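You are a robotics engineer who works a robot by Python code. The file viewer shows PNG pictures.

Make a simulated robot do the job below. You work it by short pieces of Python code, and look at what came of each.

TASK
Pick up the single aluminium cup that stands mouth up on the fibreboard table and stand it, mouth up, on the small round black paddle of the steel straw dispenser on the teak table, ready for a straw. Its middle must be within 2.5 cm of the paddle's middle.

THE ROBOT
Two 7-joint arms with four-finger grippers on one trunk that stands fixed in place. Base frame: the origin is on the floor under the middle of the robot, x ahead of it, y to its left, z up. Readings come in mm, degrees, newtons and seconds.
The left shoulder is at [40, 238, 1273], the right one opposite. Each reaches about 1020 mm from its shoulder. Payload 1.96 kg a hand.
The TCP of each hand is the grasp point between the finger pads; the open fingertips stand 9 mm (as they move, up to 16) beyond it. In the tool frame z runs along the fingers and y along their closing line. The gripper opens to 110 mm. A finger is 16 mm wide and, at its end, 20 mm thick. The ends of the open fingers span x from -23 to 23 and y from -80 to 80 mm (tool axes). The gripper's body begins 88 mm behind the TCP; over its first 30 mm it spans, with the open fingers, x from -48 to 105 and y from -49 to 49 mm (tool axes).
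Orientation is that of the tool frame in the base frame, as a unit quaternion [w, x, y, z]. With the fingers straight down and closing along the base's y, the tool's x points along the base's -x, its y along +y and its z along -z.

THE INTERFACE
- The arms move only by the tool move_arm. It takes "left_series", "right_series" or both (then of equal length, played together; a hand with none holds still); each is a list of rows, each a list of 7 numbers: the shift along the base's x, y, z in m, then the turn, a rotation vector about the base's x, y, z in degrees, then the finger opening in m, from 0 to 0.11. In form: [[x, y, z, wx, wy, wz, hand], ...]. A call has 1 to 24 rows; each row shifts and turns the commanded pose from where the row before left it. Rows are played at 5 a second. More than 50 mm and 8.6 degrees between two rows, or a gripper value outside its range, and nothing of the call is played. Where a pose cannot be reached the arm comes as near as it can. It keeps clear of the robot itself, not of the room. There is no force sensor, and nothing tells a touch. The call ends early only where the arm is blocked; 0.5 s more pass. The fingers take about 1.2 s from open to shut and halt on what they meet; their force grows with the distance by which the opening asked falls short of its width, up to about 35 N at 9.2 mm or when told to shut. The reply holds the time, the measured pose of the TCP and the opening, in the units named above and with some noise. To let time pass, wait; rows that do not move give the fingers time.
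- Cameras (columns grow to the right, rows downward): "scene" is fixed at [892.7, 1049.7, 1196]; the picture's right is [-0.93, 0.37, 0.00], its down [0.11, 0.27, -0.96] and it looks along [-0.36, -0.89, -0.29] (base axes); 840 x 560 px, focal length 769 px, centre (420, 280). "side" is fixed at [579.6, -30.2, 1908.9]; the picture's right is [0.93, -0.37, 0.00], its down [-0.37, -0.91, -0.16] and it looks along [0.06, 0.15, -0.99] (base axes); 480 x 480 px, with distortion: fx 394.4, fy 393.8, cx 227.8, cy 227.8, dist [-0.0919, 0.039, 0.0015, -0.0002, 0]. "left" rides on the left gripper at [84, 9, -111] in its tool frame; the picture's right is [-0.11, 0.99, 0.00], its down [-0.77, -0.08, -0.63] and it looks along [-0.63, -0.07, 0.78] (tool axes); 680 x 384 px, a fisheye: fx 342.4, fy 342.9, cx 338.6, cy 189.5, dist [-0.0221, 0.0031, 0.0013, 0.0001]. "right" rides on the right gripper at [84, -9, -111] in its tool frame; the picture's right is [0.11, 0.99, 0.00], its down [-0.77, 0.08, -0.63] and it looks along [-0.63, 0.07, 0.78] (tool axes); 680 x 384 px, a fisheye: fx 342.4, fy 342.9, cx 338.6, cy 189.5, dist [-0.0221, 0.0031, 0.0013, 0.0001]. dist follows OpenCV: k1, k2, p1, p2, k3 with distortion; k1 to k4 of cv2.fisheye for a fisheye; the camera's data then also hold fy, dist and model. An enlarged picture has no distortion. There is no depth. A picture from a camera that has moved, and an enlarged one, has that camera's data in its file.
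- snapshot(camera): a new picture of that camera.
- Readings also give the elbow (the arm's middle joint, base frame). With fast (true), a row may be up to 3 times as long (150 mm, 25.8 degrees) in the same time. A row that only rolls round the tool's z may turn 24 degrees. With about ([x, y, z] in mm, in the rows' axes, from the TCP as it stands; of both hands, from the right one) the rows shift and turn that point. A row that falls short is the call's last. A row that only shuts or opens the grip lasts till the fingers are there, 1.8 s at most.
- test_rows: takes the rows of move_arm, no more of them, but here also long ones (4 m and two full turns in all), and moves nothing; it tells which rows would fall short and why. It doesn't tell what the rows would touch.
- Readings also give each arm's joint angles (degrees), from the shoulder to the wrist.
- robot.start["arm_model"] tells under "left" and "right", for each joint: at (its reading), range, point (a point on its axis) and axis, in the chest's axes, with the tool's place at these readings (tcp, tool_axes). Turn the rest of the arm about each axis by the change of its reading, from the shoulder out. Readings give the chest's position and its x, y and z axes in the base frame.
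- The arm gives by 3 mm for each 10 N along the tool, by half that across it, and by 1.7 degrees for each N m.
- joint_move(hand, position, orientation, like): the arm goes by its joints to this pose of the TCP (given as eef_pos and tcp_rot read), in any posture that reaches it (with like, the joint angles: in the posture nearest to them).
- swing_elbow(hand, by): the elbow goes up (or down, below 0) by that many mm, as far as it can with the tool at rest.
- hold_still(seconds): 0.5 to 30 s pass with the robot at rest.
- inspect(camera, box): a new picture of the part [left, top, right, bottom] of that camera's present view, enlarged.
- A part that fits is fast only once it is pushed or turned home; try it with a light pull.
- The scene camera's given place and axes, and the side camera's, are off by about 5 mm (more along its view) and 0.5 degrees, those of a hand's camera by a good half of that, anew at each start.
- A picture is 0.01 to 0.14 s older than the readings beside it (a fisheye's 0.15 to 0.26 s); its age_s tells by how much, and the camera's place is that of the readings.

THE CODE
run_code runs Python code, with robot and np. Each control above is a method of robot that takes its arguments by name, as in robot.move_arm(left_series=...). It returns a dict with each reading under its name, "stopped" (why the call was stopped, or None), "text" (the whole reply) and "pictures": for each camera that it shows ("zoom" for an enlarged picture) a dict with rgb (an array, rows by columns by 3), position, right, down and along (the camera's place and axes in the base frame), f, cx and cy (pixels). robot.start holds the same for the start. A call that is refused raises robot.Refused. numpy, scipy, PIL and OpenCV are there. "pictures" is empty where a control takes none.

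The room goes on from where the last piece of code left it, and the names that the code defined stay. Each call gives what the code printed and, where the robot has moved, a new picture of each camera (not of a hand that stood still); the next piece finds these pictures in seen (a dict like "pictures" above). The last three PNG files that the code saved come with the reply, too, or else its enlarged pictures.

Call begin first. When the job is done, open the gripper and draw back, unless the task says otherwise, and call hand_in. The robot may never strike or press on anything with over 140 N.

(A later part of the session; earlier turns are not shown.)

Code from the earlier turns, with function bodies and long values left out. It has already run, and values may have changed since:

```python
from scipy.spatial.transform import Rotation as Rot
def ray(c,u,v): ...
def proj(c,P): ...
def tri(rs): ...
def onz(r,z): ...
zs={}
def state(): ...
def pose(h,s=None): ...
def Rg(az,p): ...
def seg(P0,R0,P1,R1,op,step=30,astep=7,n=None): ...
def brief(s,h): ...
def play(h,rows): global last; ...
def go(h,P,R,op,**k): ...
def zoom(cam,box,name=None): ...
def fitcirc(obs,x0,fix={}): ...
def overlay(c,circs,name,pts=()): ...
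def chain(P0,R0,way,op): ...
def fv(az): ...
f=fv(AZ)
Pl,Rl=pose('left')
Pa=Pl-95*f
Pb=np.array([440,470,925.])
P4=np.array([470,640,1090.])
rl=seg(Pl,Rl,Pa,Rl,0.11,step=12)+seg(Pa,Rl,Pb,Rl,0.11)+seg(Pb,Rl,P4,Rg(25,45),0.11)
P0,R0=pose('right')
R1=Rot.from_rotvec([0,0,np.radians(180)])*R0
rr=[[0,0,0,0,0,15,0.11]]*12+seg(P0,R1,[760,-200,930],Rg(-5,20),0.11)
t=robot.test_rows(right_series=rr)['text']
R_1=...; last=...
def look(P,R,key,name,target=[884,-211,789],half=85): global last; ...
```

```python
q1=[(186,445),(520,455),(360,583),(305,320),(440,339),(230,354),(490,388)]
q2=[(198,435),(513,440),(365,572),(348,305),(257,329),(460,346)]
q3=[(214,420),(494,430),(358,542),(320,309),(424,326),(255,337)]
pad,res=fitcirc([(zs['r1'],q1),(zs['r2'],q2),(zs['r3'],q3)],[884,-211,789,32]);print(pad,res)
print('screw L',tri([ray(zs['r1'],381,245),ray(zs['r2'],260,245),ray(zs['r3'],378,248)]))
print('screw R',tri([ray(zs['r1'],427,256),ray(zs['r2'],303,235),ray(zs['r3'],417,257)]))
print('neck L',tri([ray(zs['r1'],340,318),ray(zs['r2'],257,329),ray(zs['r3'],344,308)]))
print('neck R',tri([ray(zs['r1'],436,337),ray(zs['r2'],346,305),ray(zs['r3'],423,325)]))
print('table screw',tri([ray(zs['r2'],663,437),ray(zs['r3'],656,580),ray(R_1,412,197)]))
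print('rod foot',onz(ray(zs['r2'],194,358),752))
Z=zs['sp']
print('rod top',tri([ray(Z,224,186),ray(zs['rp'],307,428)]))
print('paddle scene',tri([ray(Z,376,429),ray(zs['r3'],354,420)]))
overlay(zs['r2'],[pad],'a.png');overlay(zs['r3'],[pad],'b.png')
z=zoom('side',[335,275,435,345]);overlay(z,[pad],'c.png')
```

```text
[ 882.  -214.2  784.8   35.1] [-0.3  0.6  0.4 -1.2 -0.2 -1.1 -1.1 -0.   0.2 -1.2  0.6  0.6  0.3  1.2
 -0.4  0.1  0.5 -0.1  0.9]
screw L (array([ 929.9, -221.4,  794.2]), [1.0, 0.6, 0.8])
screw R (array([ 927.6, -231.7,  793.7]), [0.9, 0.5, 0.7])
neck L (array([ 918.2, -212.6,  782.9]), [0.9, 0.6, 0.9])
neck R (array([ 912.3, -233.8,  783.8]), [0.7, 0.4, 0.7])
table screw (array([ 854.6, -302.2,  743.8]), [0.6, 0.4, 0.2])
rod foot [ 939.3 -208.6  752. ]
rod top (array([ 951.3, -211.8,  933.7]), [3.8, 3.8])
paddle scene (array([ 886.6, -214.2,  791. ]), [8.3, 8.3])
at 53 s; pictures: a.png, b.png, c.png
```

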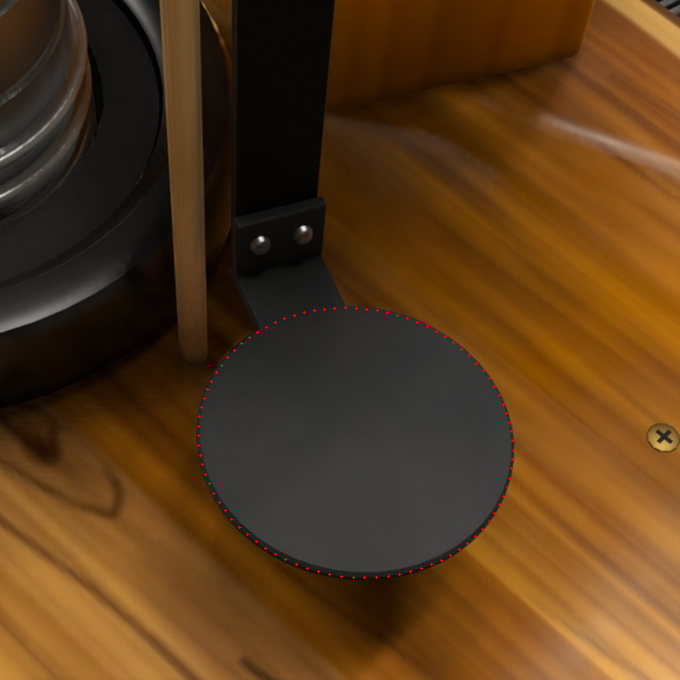

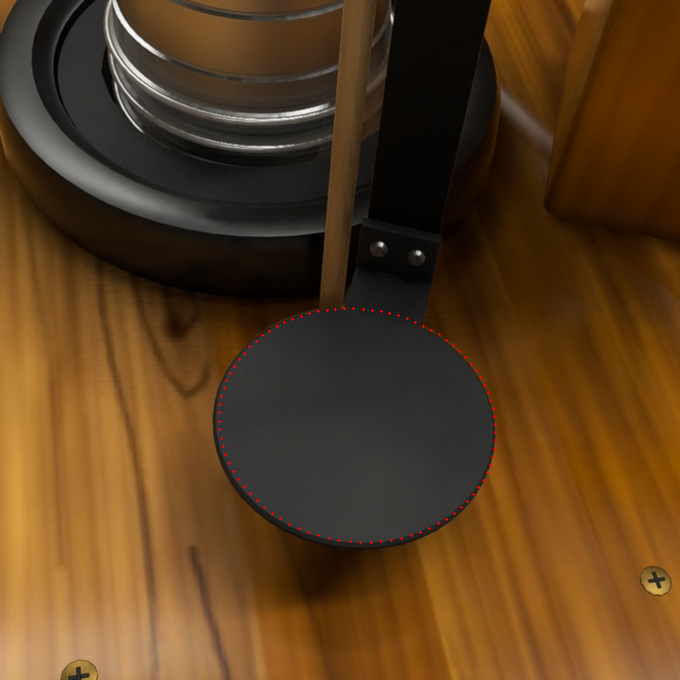

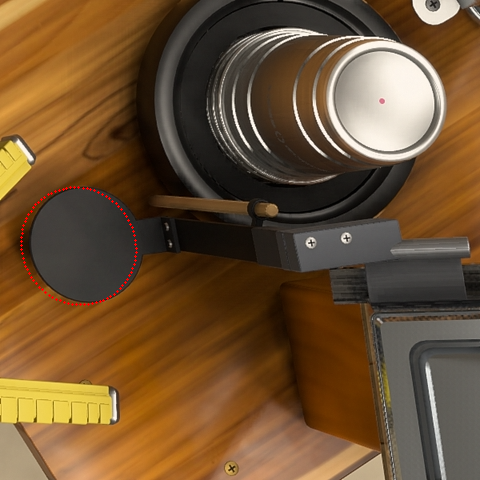

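```python
P0,R0=pose('right')
D=np.array([563.6,386,817.]);AZ=58;f=fv(AZ)
def path(P0,R0,way,op,**k):
    rows=[];Pp,Rp=np.array(P0,float),R0
    for P,R in way:
        rows+=seg(Pp,Rp,P,R,op,**k);Pp,Rp=np.array(P,float),R
    return rows
way=[([740,-190,940],Rg(-5,20)),([620,100,980],Rg(40,22)),(D-110*f+[0,0,120],Rg(AZ,20))]
t=robot.test_rows(right_series=chain(P0,R0,way+[(D-110*f,Rg(AZ,20)),(D+5*f,Rg(AZ,20))],0.11))['text'];print(t)
if 'every row' in t:
    play('right',path(P0,R0,way,0.11)); last=state(); brief(last,'right')
    c=robot.snapshot(camera='right')['pictures']['right'];zs['c1f']=c
    u,v=proj(c,[563.6,386,830])[0];print(u,v)
    t=max(0,int(v-95));zs['c1']=zoom('right',[int(u-95),t,int(u+95),t+190])
    overlay(zs['c1'],[(563.6,386,867,47.5),(563.6,386,748,29)],'a.png')
```

```text
every row is in reach
right t 58.0 stopped None [505.1, 292.5, 936.3] [-0.279, 0.718, 0.396, 0.5] open 110.0 q [44.3, 2.8, -79.1, 100.3, 17.3, -51.3, -122.8] elbow [354.7, -227.0, 958.1]
right t 58.5 stopped None [505.2, 292.2, 936.3] [-0.279, 0.718, 0.397, 0.499] open 109.7 q [44.3, 2.8, -79.1, 100.3, 17.4, -51.2, -122.8] elbow [354.7, -227.0, 958.1]
332.76073628513944 135.0772798179866
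at 59 s; pictures: scene, right, side, a.png
```

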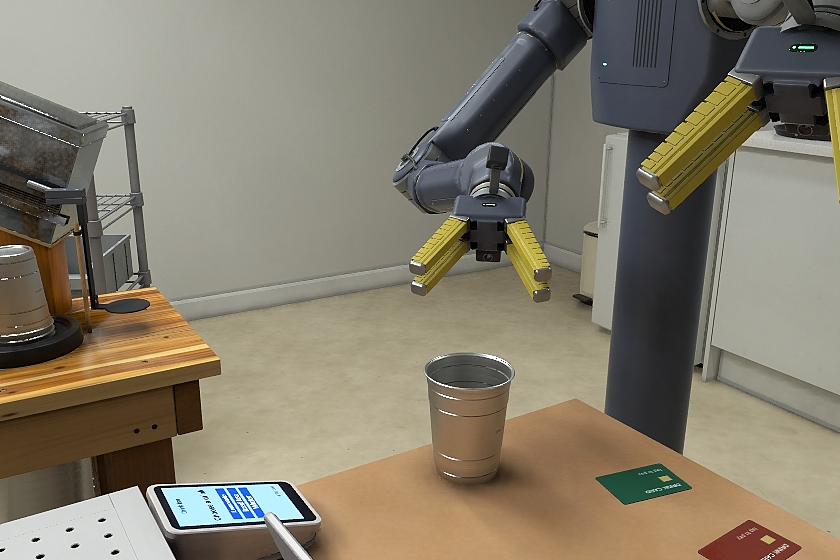

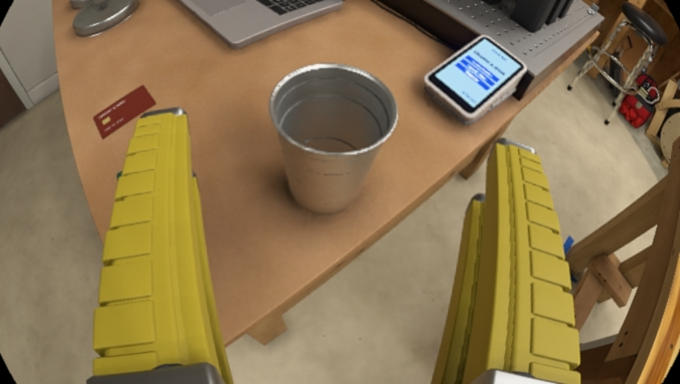

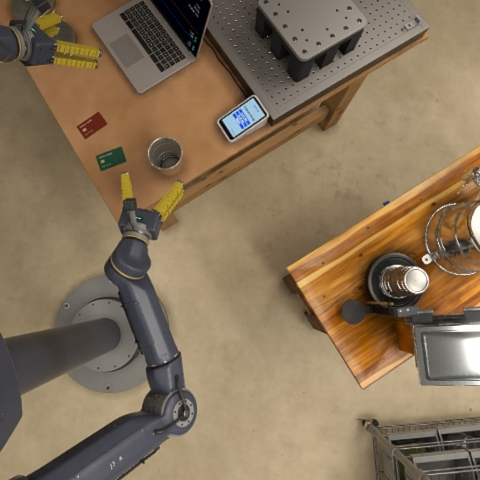

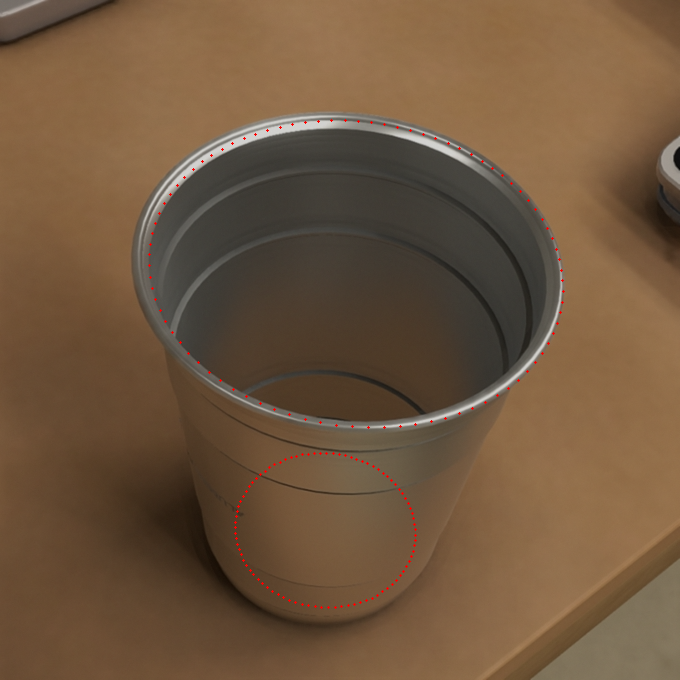

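```python
zs['k1']=zoom('right',[80,0,360,160],'c.png')
go('right',D-75*f+[0,0,40],Rg(AZ,20),0.11,step=15); last=state(); brief(last,'right')
c=robot.snapshot(camera='right')['pictures']['right'];zs['c2f']=c
zs['c2']=zoom('right',[215,0,455,240])
overlay(zs['c2'],[(563.6,386,867,47.5),(563.6,386,748,29)],'a.png')
zs['k2']=zoom('right',[40,0,320,160],'b.png')
```

```text
right t 60.2 stopped None [520.9, 322.5, 856.5] [-0.277, 0.715, 0.399, 0.502] open 109.7 q [40.4, -1.3, -80.6, 85.1, 6.9, -37.3, -124.9] elbow [334.0, -192.3, 942.3]
right t 60.7 stopped None [520.9, 322.4, 856.8] [-0.277, 0.716, 0.398, 0.502] open 109.7 q [40.5, -1.3, -80.6, 85.2, 7.0, -37.4, -124.9] elbow [332.5, -195.9, 940.0]
at 61 s; pictures: scene, right, side, c.png, a.png, b.png
```

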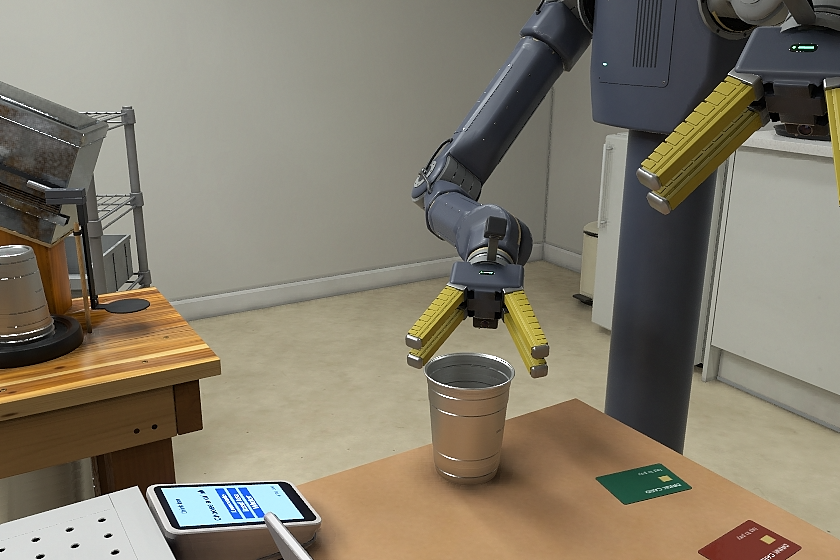

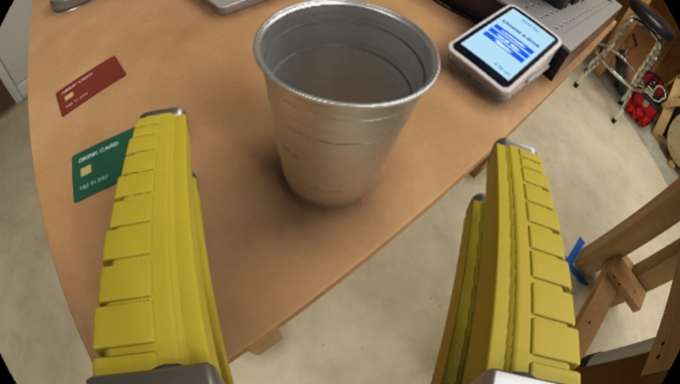

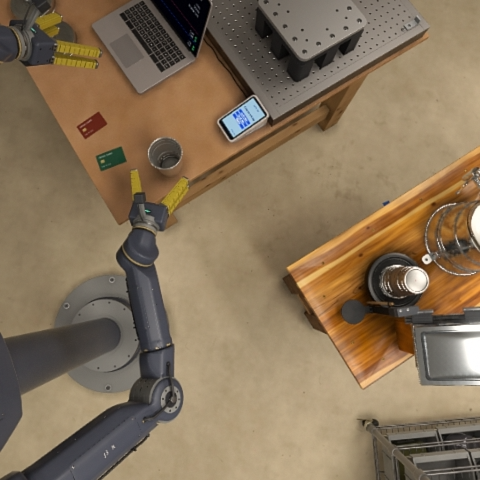

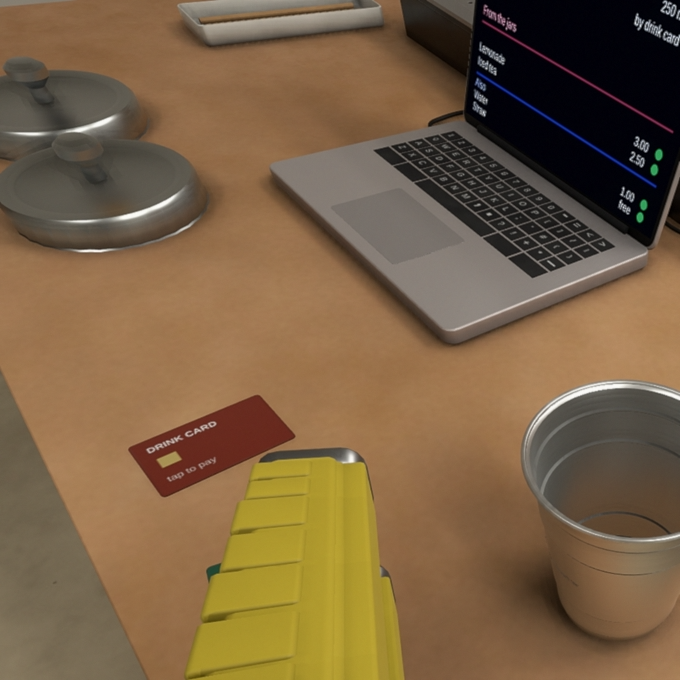

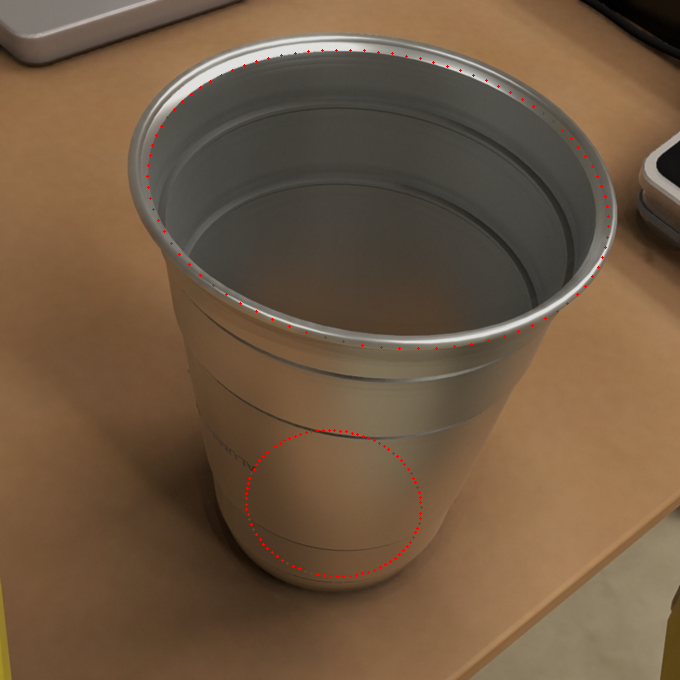

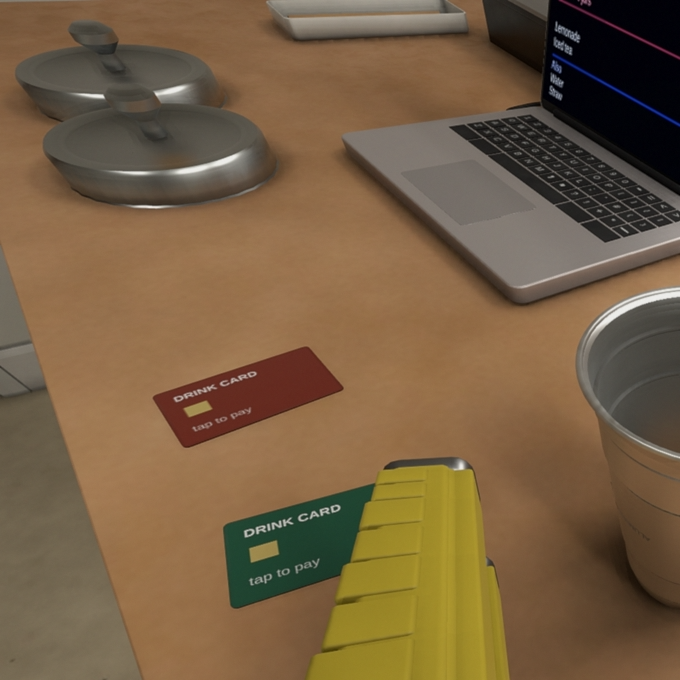

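```python
c1=[(132,255),(330,112),(564,290),(370,432),(166,347),(511,390)]
c2=[(128,165),(350,33),(618,215),(425,349),(167,259),(552,316)]
rim,res=fitcirc([(zs['c1'],c1),(zs['c2'],c2)],[563,386,867,47]);print(rim,res)
k1=[(127,447),(260,394),(297,437),(163,498)];k2=[(152,396),(307,346),(345,390),(186,448)]
K=[tri([ray(zs['k1'],*a),ray(zs['k2'],*b)]) for a,b in zip(k1,k2)];print(K)
for z in (745,750,755,760):
    for kk,cam in ((k1,zs['k1']),(k2,zs['k2'])):
        Q=np.array([onz(ray(cam,*a),z) for a in kk]);print(z,np.linalg.norm(Q-np.roll(Q,1,0),axis=1).round(1),Q.mean(0).round(1))
print('chip',tri([ray(zs['k1'],169,459),ray(zs['k2'],198,408)]))
# cup height from the scene camera
z=zoom('scene',[410,345,530,495],'a.png');zs['sc2']=z
```

```text
[559.3 382.4 872.9  48.2] [ 0.   0.  -0.4 -0.3 -0.   0.1 -0.4  0.2  0.1  0.1  0.4  0.1]
[(array([325.4, 624.8, 753. ]), [0.2, 0.2]), (array([410.5, 637.4, 757.6]), [0.4, 0.4]), (array([422.5, 591.3, 753.1]), [0.1, 0.1]), (array([338.8, 571.9, 752.5]), [0.4, 0.4])]
745 [57.  89.  55.4 88.6] [372.  617.9 745. ]
745 [56.8 89.2 57.5 88.5] [370.3 620.8 745. ]
750 [56.1 87.6 54.6 87.2] [373.4 611.6 750. ]
750 [55.5 87.2 56.1 86.5] [372.6 612.9 750. ]
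755 [55.2 86.1 53.7 85.7] [374.8 605.4 755. ]
755 [54.3 85.2 54.9 84.7] [374.8 605.  755. ]
760 [54.3 84.7 52.7 84.2] [376.2 599.2 760. ]
760 [53.  83.2 53.6 82.6] [377.1 597.2 760. ]
chip (array([347.4, 601.9, 754.5]), [0.1, 0.1])
at 61 s; pictures: a.png
```

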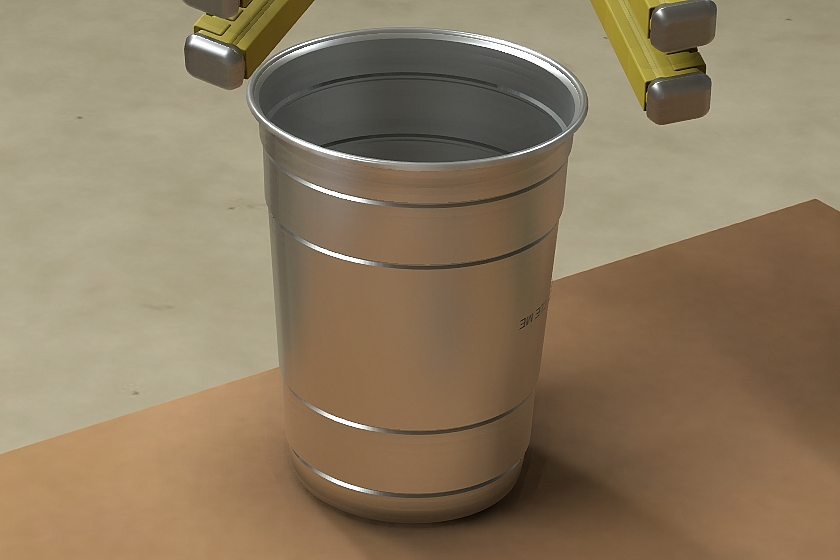

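```python
D=np.array([561,384,818.])
go('right',D-72*f,Rg(AZ,20),0.11,step=15)
go('right',D+4*f,Rg(AZ,20),0.11,step=10); last=state(); brief(last,'right')
zs['c3']=zoom('right',[160,0,520,360])
overlay(zs['c3'],[rim],'a.png')
zoom('scene',[370,310,610,510],'b.png');zoom('side',[125,120,205,200],'c.png');
```

```text
right t 61.6 stopped None [523.0, 323.3, 816.7] [-0.277, 0.716, 0.399, 0.502] open 110.0 q [37.4, -2.3, -79.8, 79.1, 2.0, -30.8, -126.8] elbow [313.0, -189.7, 926.5]
right t 63.7 stopped None [564.8, 386.6, 820.2] [-0.281, 0.716, 0.398, 0.5] open 110.0 q [42.4, -12.3, -80.7, 61.4, 1.5, -22.5, -126.4] elbow [333.1, -113.4, 959.3]
right t 64.2 stopped None [564.6, 386.8, 820.4] [-0.281, 0.717, 0.397, 0.5] open 110.0 q [42.4, -12.3, -80.7, 61.5, 1.6, -22.6, -126.4] elbow [333.1, -113.4, 959.3]
at 64 s; pictures: scene, right, side, a.png, b.png, c.png
```

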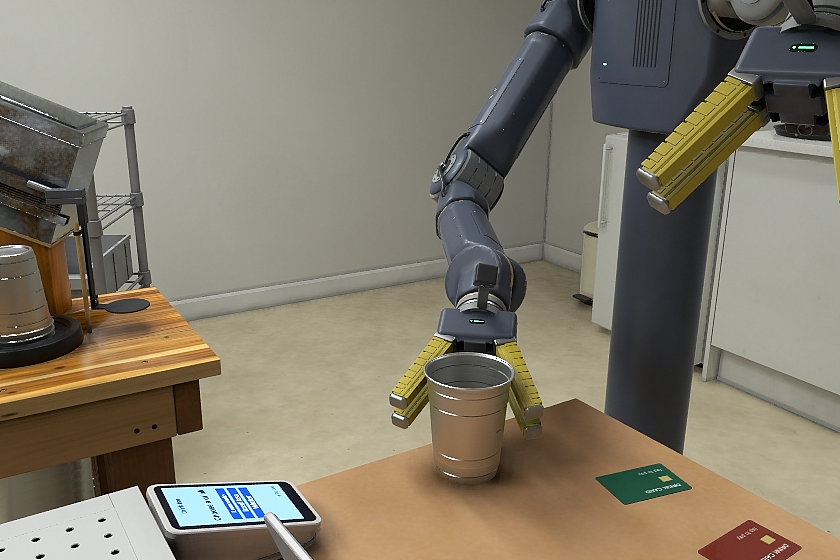

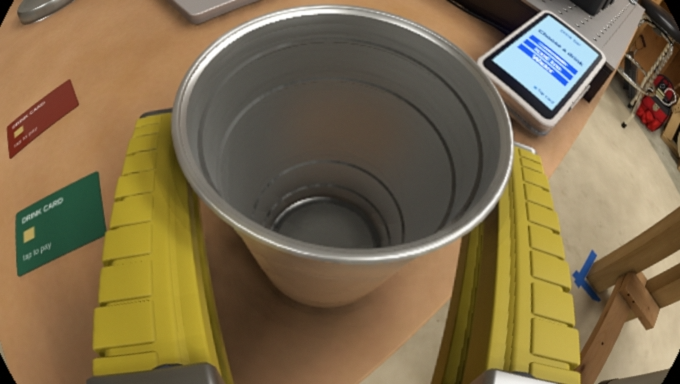

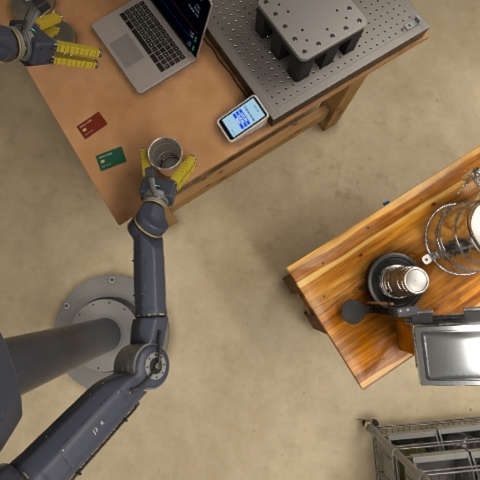

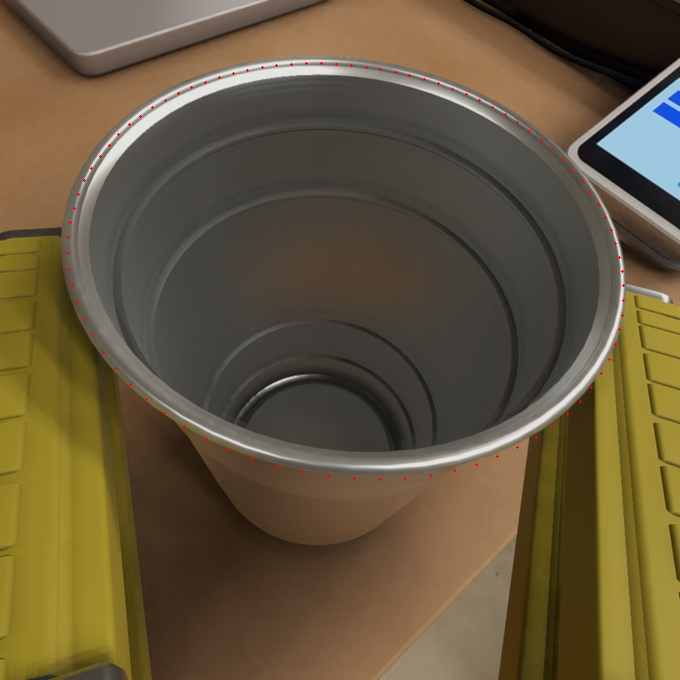

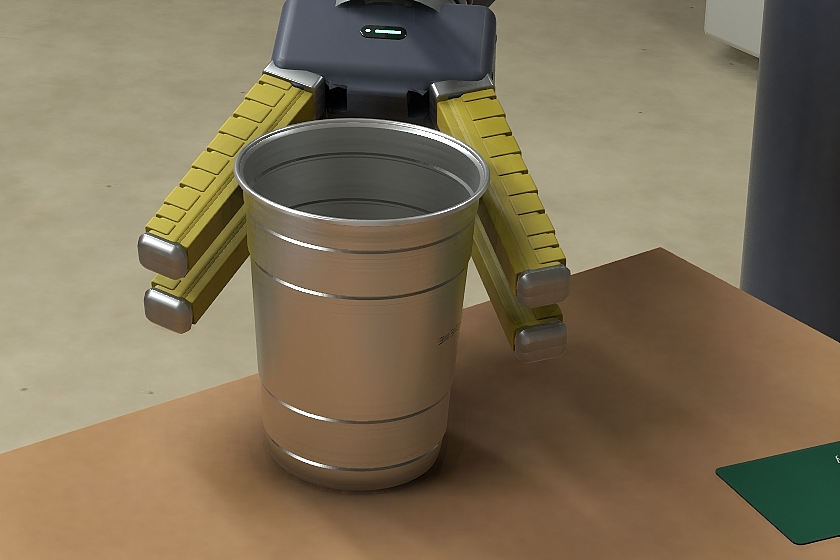

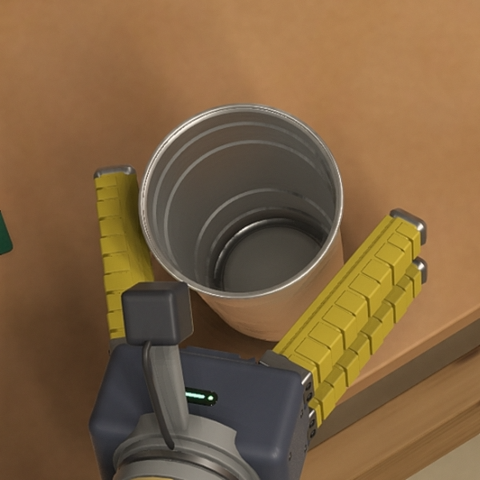

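```python
lf=np.array([-f[1],f[0],0])
d=(1.5*lf+1.0*f+[0,0,-3])/1000
play('right',[[*map(float,d),0,0,0,0.11],[0,0,0,0,0,0,0.11]])
for op in (0.095,0.088,0.084,0.080):
    last=robot.move_arm(right_series=[[0,0,0,0,0,0,op]]*3); print(op,last['right_opening'],last['right_eef_pos'])
last=state();Pg2,Rg2=pose('right');brief(last,'right')
zs['g0']=zoom('right',[160,0,520,360],'a.png')
play('right',[[0,0,0.005,0,0,0,0.080]]*5); last=state(); brief(last,'right')
zs['g1']=zoom('right',[160,0,520,360],'b.png')
zoom('scene',[370,300,610,500],'c.png');
```

```text
right t 64.6 stopped None [563.3, 388.3, 818.0] [-0.281, 0.716, 0.398, 0.5] open 110.0 q [42.1, -12.8, -80.5, 60.5, 0.9, -22.0, -126.5] elbow [329.5, -108.8, 962.6]
0.095 95.7 [563.3, 388.2, 818.0]
0.088 88.5 [563.4, 388.1, 818.0]
0.084 85.1 [563.3, 388.1, 818.0]
0.08 82.4 [563.3, 388.1, 818.1]
right t 69.9 stopped None [563.3, 388.1, 818.1] [-0.283, 0.715, 0.396, 0.502] open 82.4 q [41.7, -12.8, -80.0, 60.4, -0.1, -21.3, -126.5] elbow [326.0, -110.7, 961.0]
right t 71.3 stopped None [564.3, 389.1, 841.3] [-0.283, 0.715, 0.396, 0.502] open 82.4 q [43.7, -11.8, -81.0, 64.4, 3.4, -25.3, -125.5] elbow [340.6, -115.0, 964.2]
right t 71.8 stopped None [564.3, 389.0, 841.0] [-0.283, 0.715, 0.396, 0.502] open 82.4 q [43.7, -11.8, -81.0, 64.4, 3.4, -25.2, -125.5] elbow [336.5, -116.3, 969.1]
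at 72 s; pictures: scene, right, side, a.png, b.png, c.png
```

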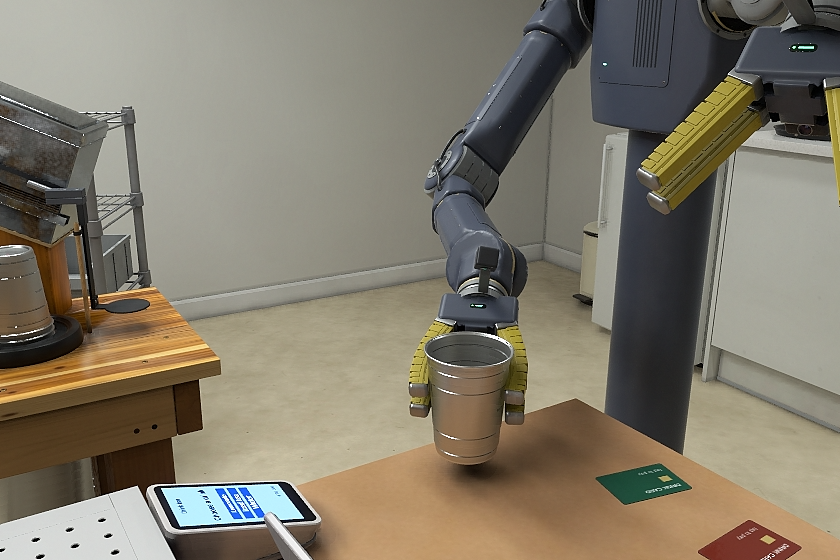

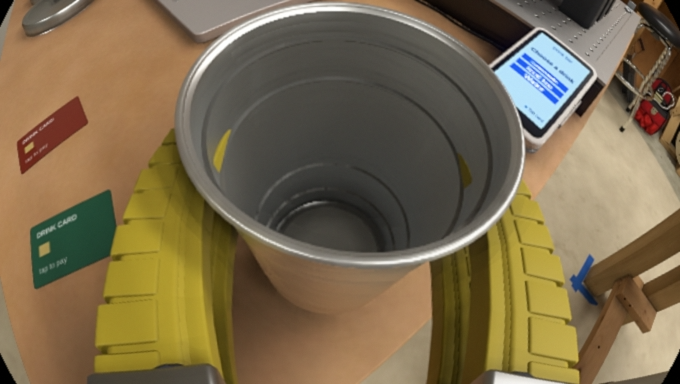

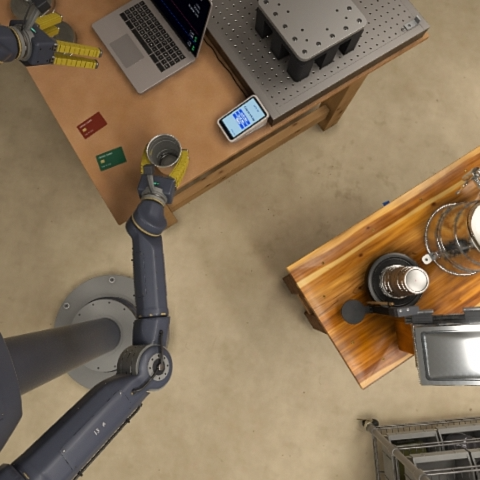

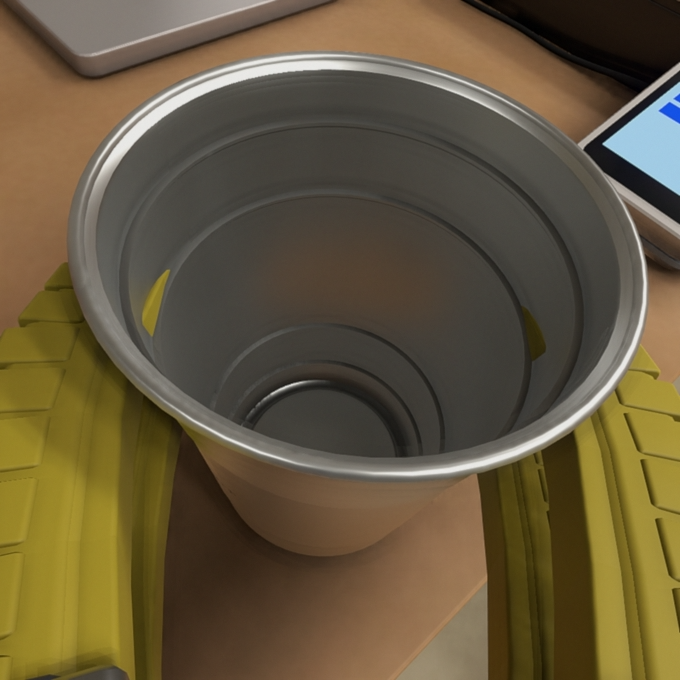

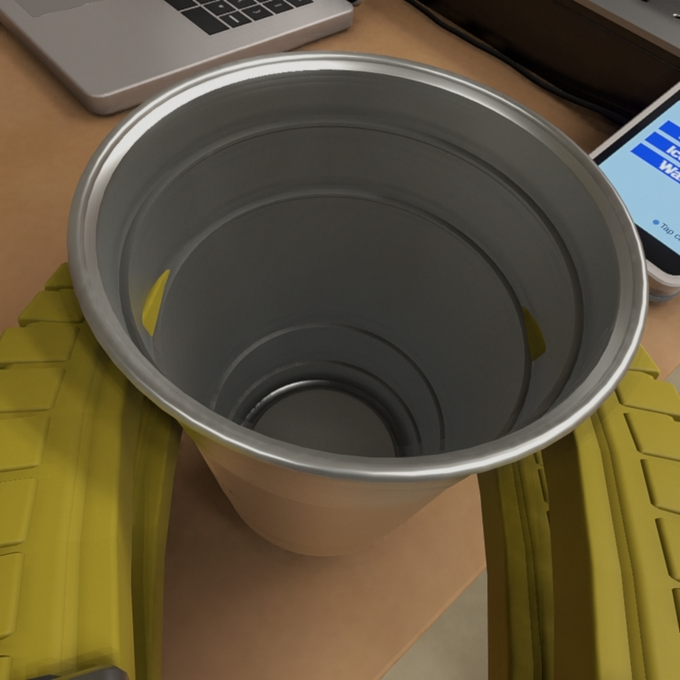

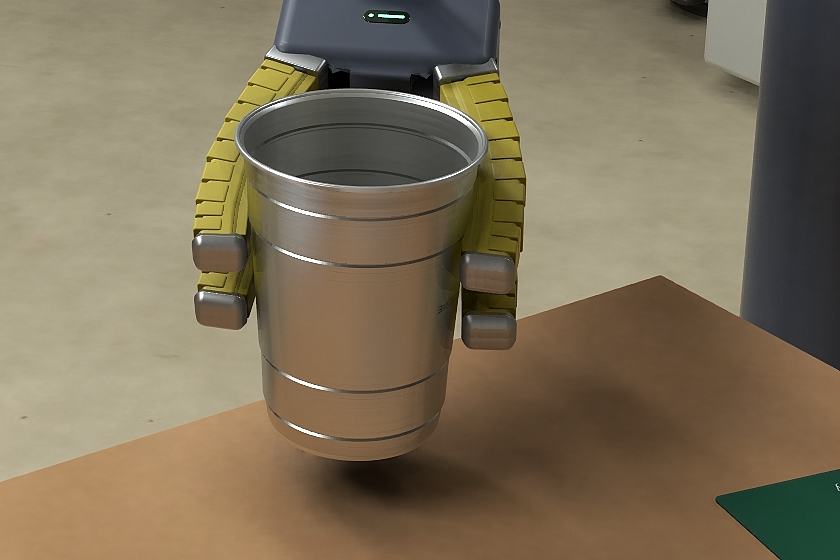

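```python
g=[(67,250),(335,51),(648,280),(390,481),(181,426),(478,475),(580,147)]
rg,res=fitcirc([(zs['g0'],g)],[560,383,873,48.2],{3:48.2});print(rg,res)
rg2,res=fitcirc([(zs['g0'],g)],[560,383,873,48.2],{2:873});print(rg2,res)
off_tool=Rg2.inv().apply(np.array([rg[0],rg[1],752.7])-Pg2);print('base in tool',off_tool)
AP=-10
Rp=Rot.from_euler('z',AP-58,degrees=True)*Rg2
offp=Rp.apply(off_tool);print(offp)
fp=fv(AP)
target=np.array([882,-214.2,785.])-4*fv(-15)
T=target-offp;print('TCP at placing',T)
P0,R0=pose('right')
def Rz(az): return Rot.from_euler('z',az-58,degrees=True)*Rg2
way=[(P0+[-10,-20,70],Rz(58)),([640,150,930],Rz(38)),([740,-130,920],Rz(5)),(T-85*fp+[0,0,25],Rp)]
t=robot.test_rows(right_series=chain(P0,R0,way+[(T+[0,0,10],Rp),(T-[0,0,10],Rp),(T-100*fp,Rp)],0.08))['text'];print(t)
if 'every row' in t:
    play('right',path(P0,R0,way,0.080,step=20,astep=4)); last=state(); brief(last,'right')
    zs['g2']=zoom('right',[160,0,520,360],'a.png')
    zs['s10']=zoom('scene',[60,190,240,330],'b.png')
    zs['d10']=zoom('side',[310,265,410,365],'c.png')
```

```text
[559.3 381.3 873.2  48.2] [-0.4  0.2 -0.4 -0.2  0.4  0.3  0.1]
[559.4 381.5 873.   48.3] [-0.4  0.2 -0.4 -0.2  0.4  0.3  0.1]
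base in tool [-64.24651177   0.64200157  14.53869182]
[ -7.80327658   1.16141058 -65.4       ]
TCP at placing [ 885.93957328 -214.3261344   850.4       ]
every row is in reach
right t 80.1 stopped None [801.1, -200.4, 875.4] [0.047, 0.815, -0.074, 0.573] open 82.4 q [36.0, 19.5, -46.1, 81.8, -5.4, -63.8, -95.2] elbow [308.7, -363.4, 943.2]
right t 80.6 stopped None [800.7, -200.0, 875.4] [0.047, 0.815, -0.074, 0.573] open 82.4 q [36.0, 19.5, -46.1, 81.9, -5.3, -63.8, -95.3] elbow [304.8, -361.3, 945.1]
at 81 s; pictures: scene, right, side, a.png, b.png, c.png
```

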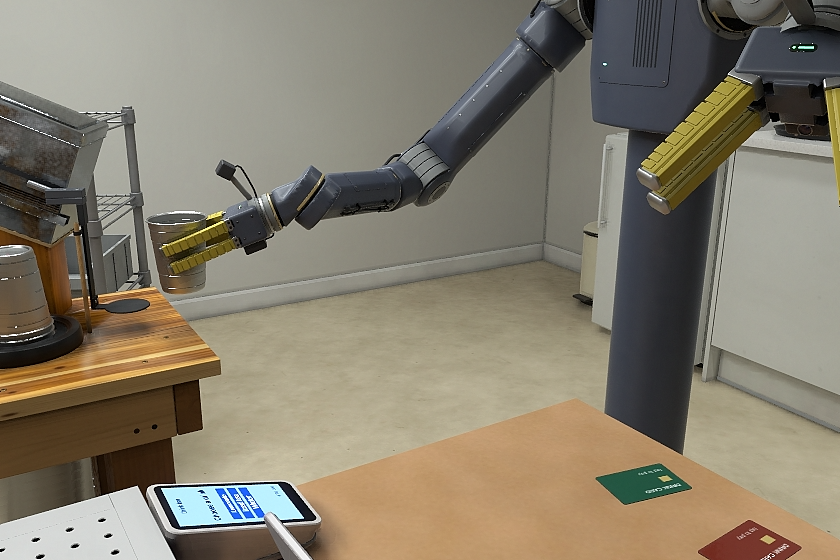

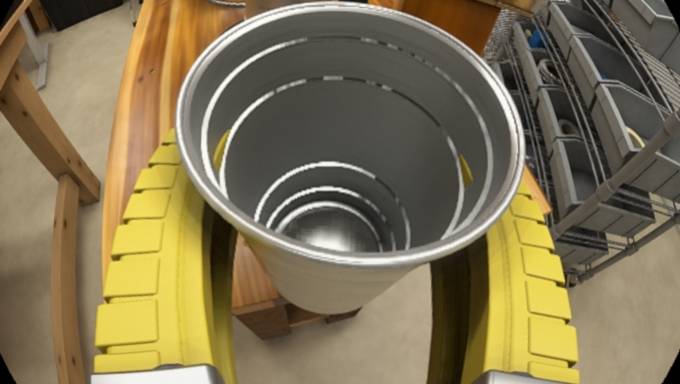

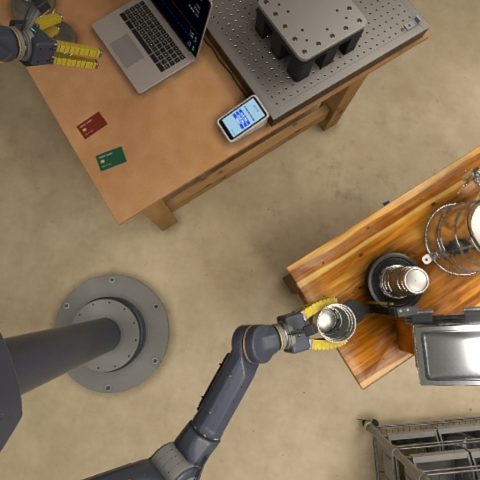

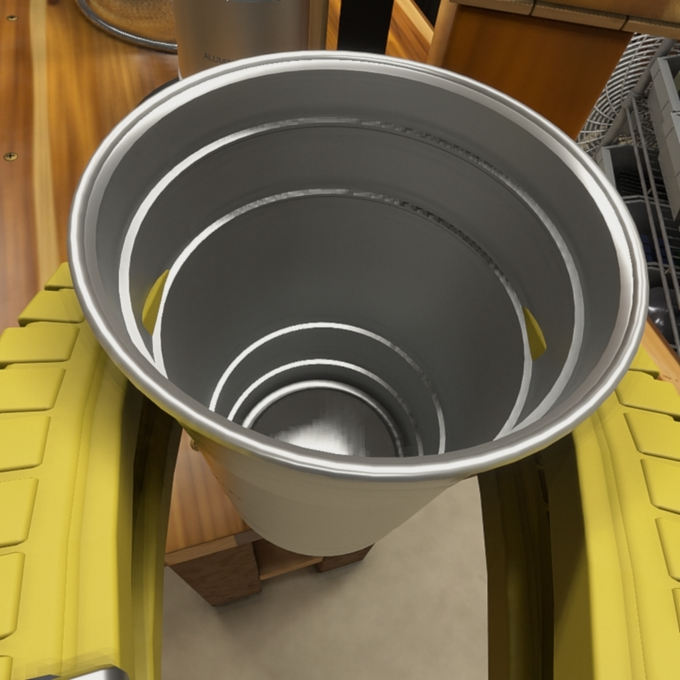

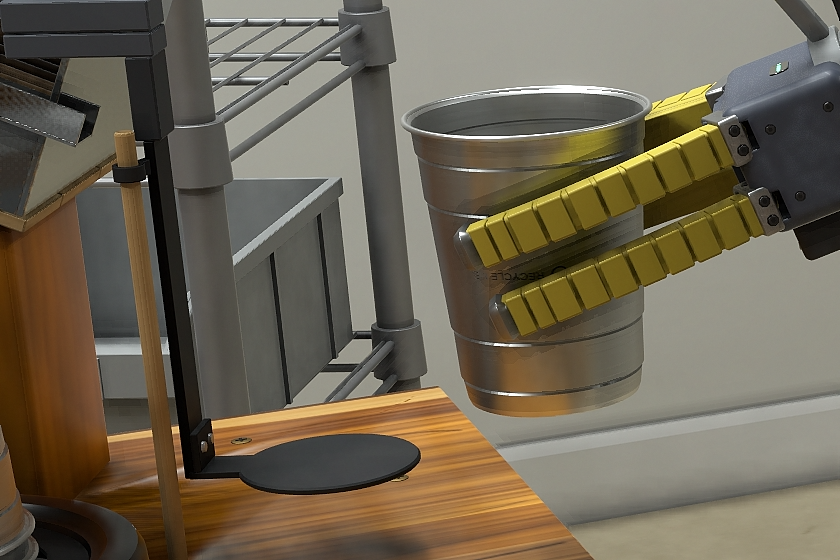

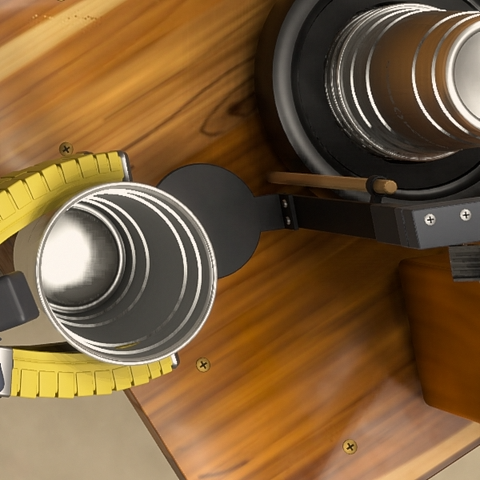

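```python
a1=tri([ray(zs['s10'],527.5,113),ray(zs['d10'],126.5,274)]);a2=tri([ray(zs['s10'],331,461.5),ray(zs['d10'],208,220.5)])
print('rim',a1,'paddle',a2)
print('fixed cams: base->paddle',a2[0]-(a1[0]-[0,0,120.3]))
Pc,Rc=pose('right');print('hand cam: base->paddle',np.array([882,-214.2,785.])-(Pc+Rc.apply(off_tool)))
# lever front face near rim height
print('block lower corner',tri([ray(zs['s10'],160,140),ray(zs['d10'],372,204)]))
print('bracket top',tri([ray(zs['s10'],200,428),ray(zs['d10'],289,196)]))
```

```text
rim (array([ 801.7, -201. ,  933.8]), [4.5, 4.5]) paddle (array([ 890. , -214.8,  795. ]), [3.3, 3.3])
fixed cams: base->paddle [ 88.3 -13.8 -18.5]
hand cam: base->paddle [ 89.30249646 -15.50961979 -25.02687902]
block lower corner (array([ 937.3, -217.1,  930.7]), [3.8, 3.8])
bracket top (array([ 936.1, -216.7,  814. ]), [4.0, 4.0])
at 81 s; pictures: none, as the robot has not moved
```

```python
T2=np.array([885.5,-213.5,857.])
go('right',T2-60*fp+[0,0,8],Rp,0.080,step=10)
go('right',T2-12*fp+[0,0,7],Rp,0.080,step=8); last=state(); brief(last,'right')
zs['g3']=zoom('right',[160,0,520,360],'a.png')
zs['s11']=zoom('scene',[50,200,230,330],'b.png')
zs['d11']=zoom('side',[325,275,405,355],'c.png')
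```

```text
right t 81.7 stopped None [825.2, -203.5, 864.3] [0.045, 0.815, -0.07, 0.574] open 82.4 q [38.8, 18.3, -47.4, 74.6, -7.1, -58.4, -94.8] elbow [328.4, -354.7, 953.2]
right t 83.5 stopped None [875.2, -210.6, 865.0] [0.045, 0.815, -0.07, 0.574] open 82.4 q [44.7, 15.6, -49.0, 62.0, -8.9, -50.4, -94.9] elbow [356.7, -333.8, 979.2]
right t 84.0 stopped None [875.1, -210.2, 865.2] [0.045, 0.815, -0.07, 0.574] open 82.4 q [44.7, 15.6, -49.0, 62.1, -8.8, -50.5, -94.9] elbow [356.7, -333.8, 979.2]
at 84 s; pictures: scene, right, side, a.png, b.png, c.png
```

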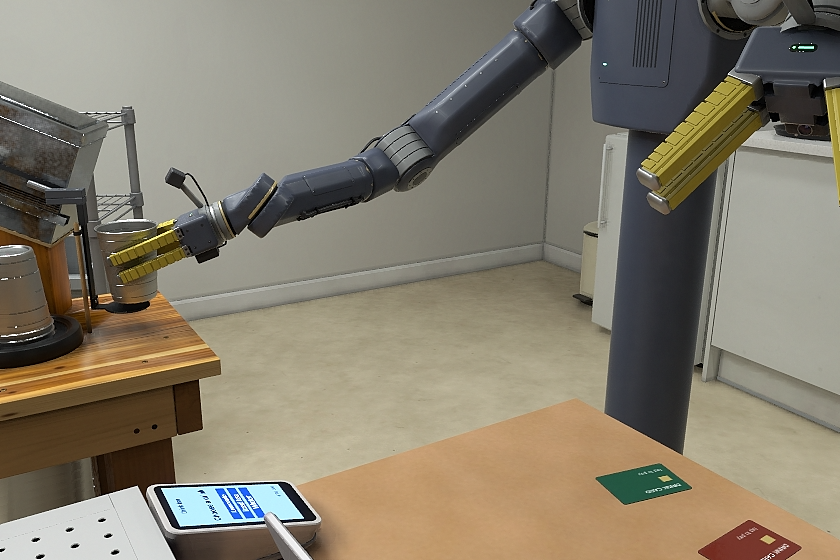

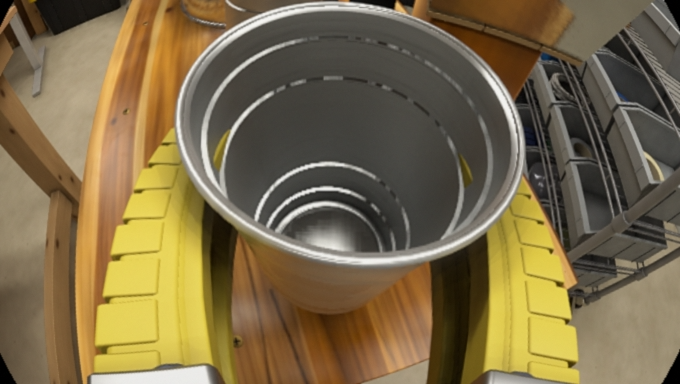

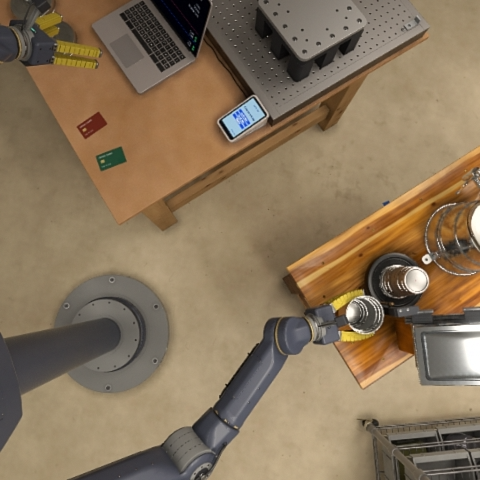

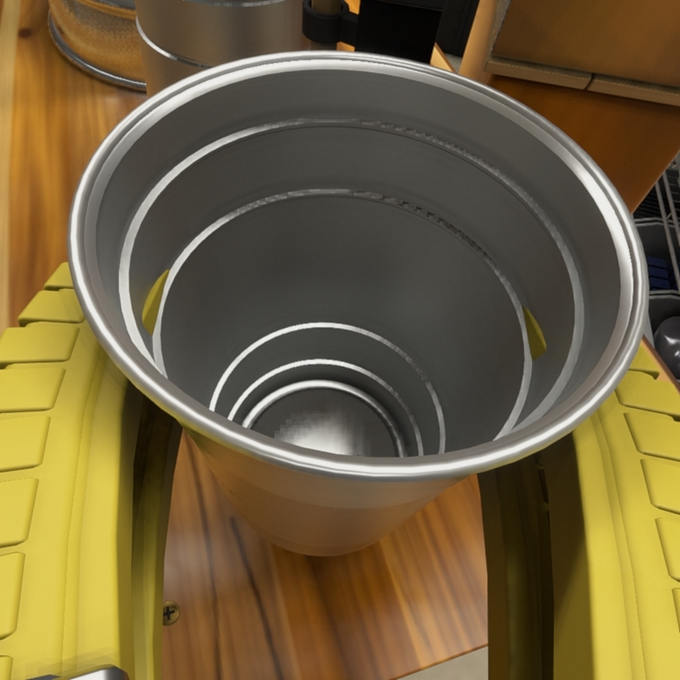

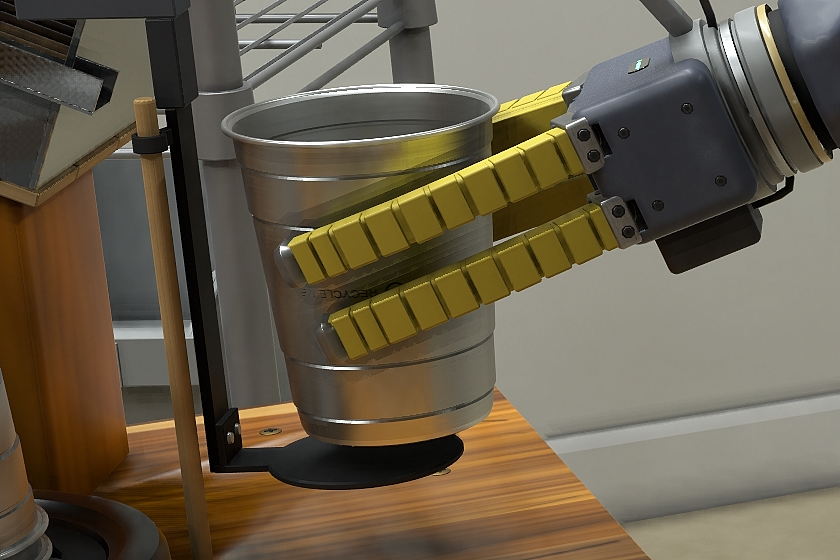

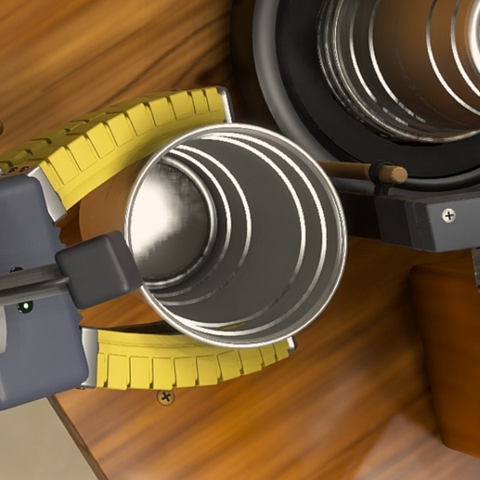

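```python
a1=tri([ray(zs['s11'],360.5,114.5),ray(zs['d11'],236,235)]);print(a1, a2[0]-a1[0])
d=np.array([7.5,-2.8,-7])/1000/4
play('right',[[*map(float,d),0,0,0,0.080]]*4); last=state(); brief(last,'right')
zs['g4']=zoom('right',[160,0,520,360],'a.png')
zs['s12']=zoom('scene',[60,212,200,322],'b.png')
zs['d12']=zoom('side',[325,275,405,355],'c.png')
```

```text
(array([ 877.7, -210.7,  924.5]), [4.6, 4.6]) [  12.3   -4.1 -129.5]
right t 85.0 stopped None [885.1, -213.8, 858.2] [0.045, 0.815, -0.07, 0.574] open 82.4 q [45.6, 15.0, -49.5, 58.9, -10.3, -48.1, -94.2] elbow [363.2, -328.2, 982.9]
right t 85.5 stopped None [885.0, -214.0, 858.2] [0.045, 0.815, -0.071, 0.573] open 82.4 q [45.5, 15.0, -49.5, 58.9, -10.2, -48.1, -94.2] elbow [367.0, -330.1, 983.6]
at 86 s; pictures: scene, right, side, a.png, b.png, c.png
```

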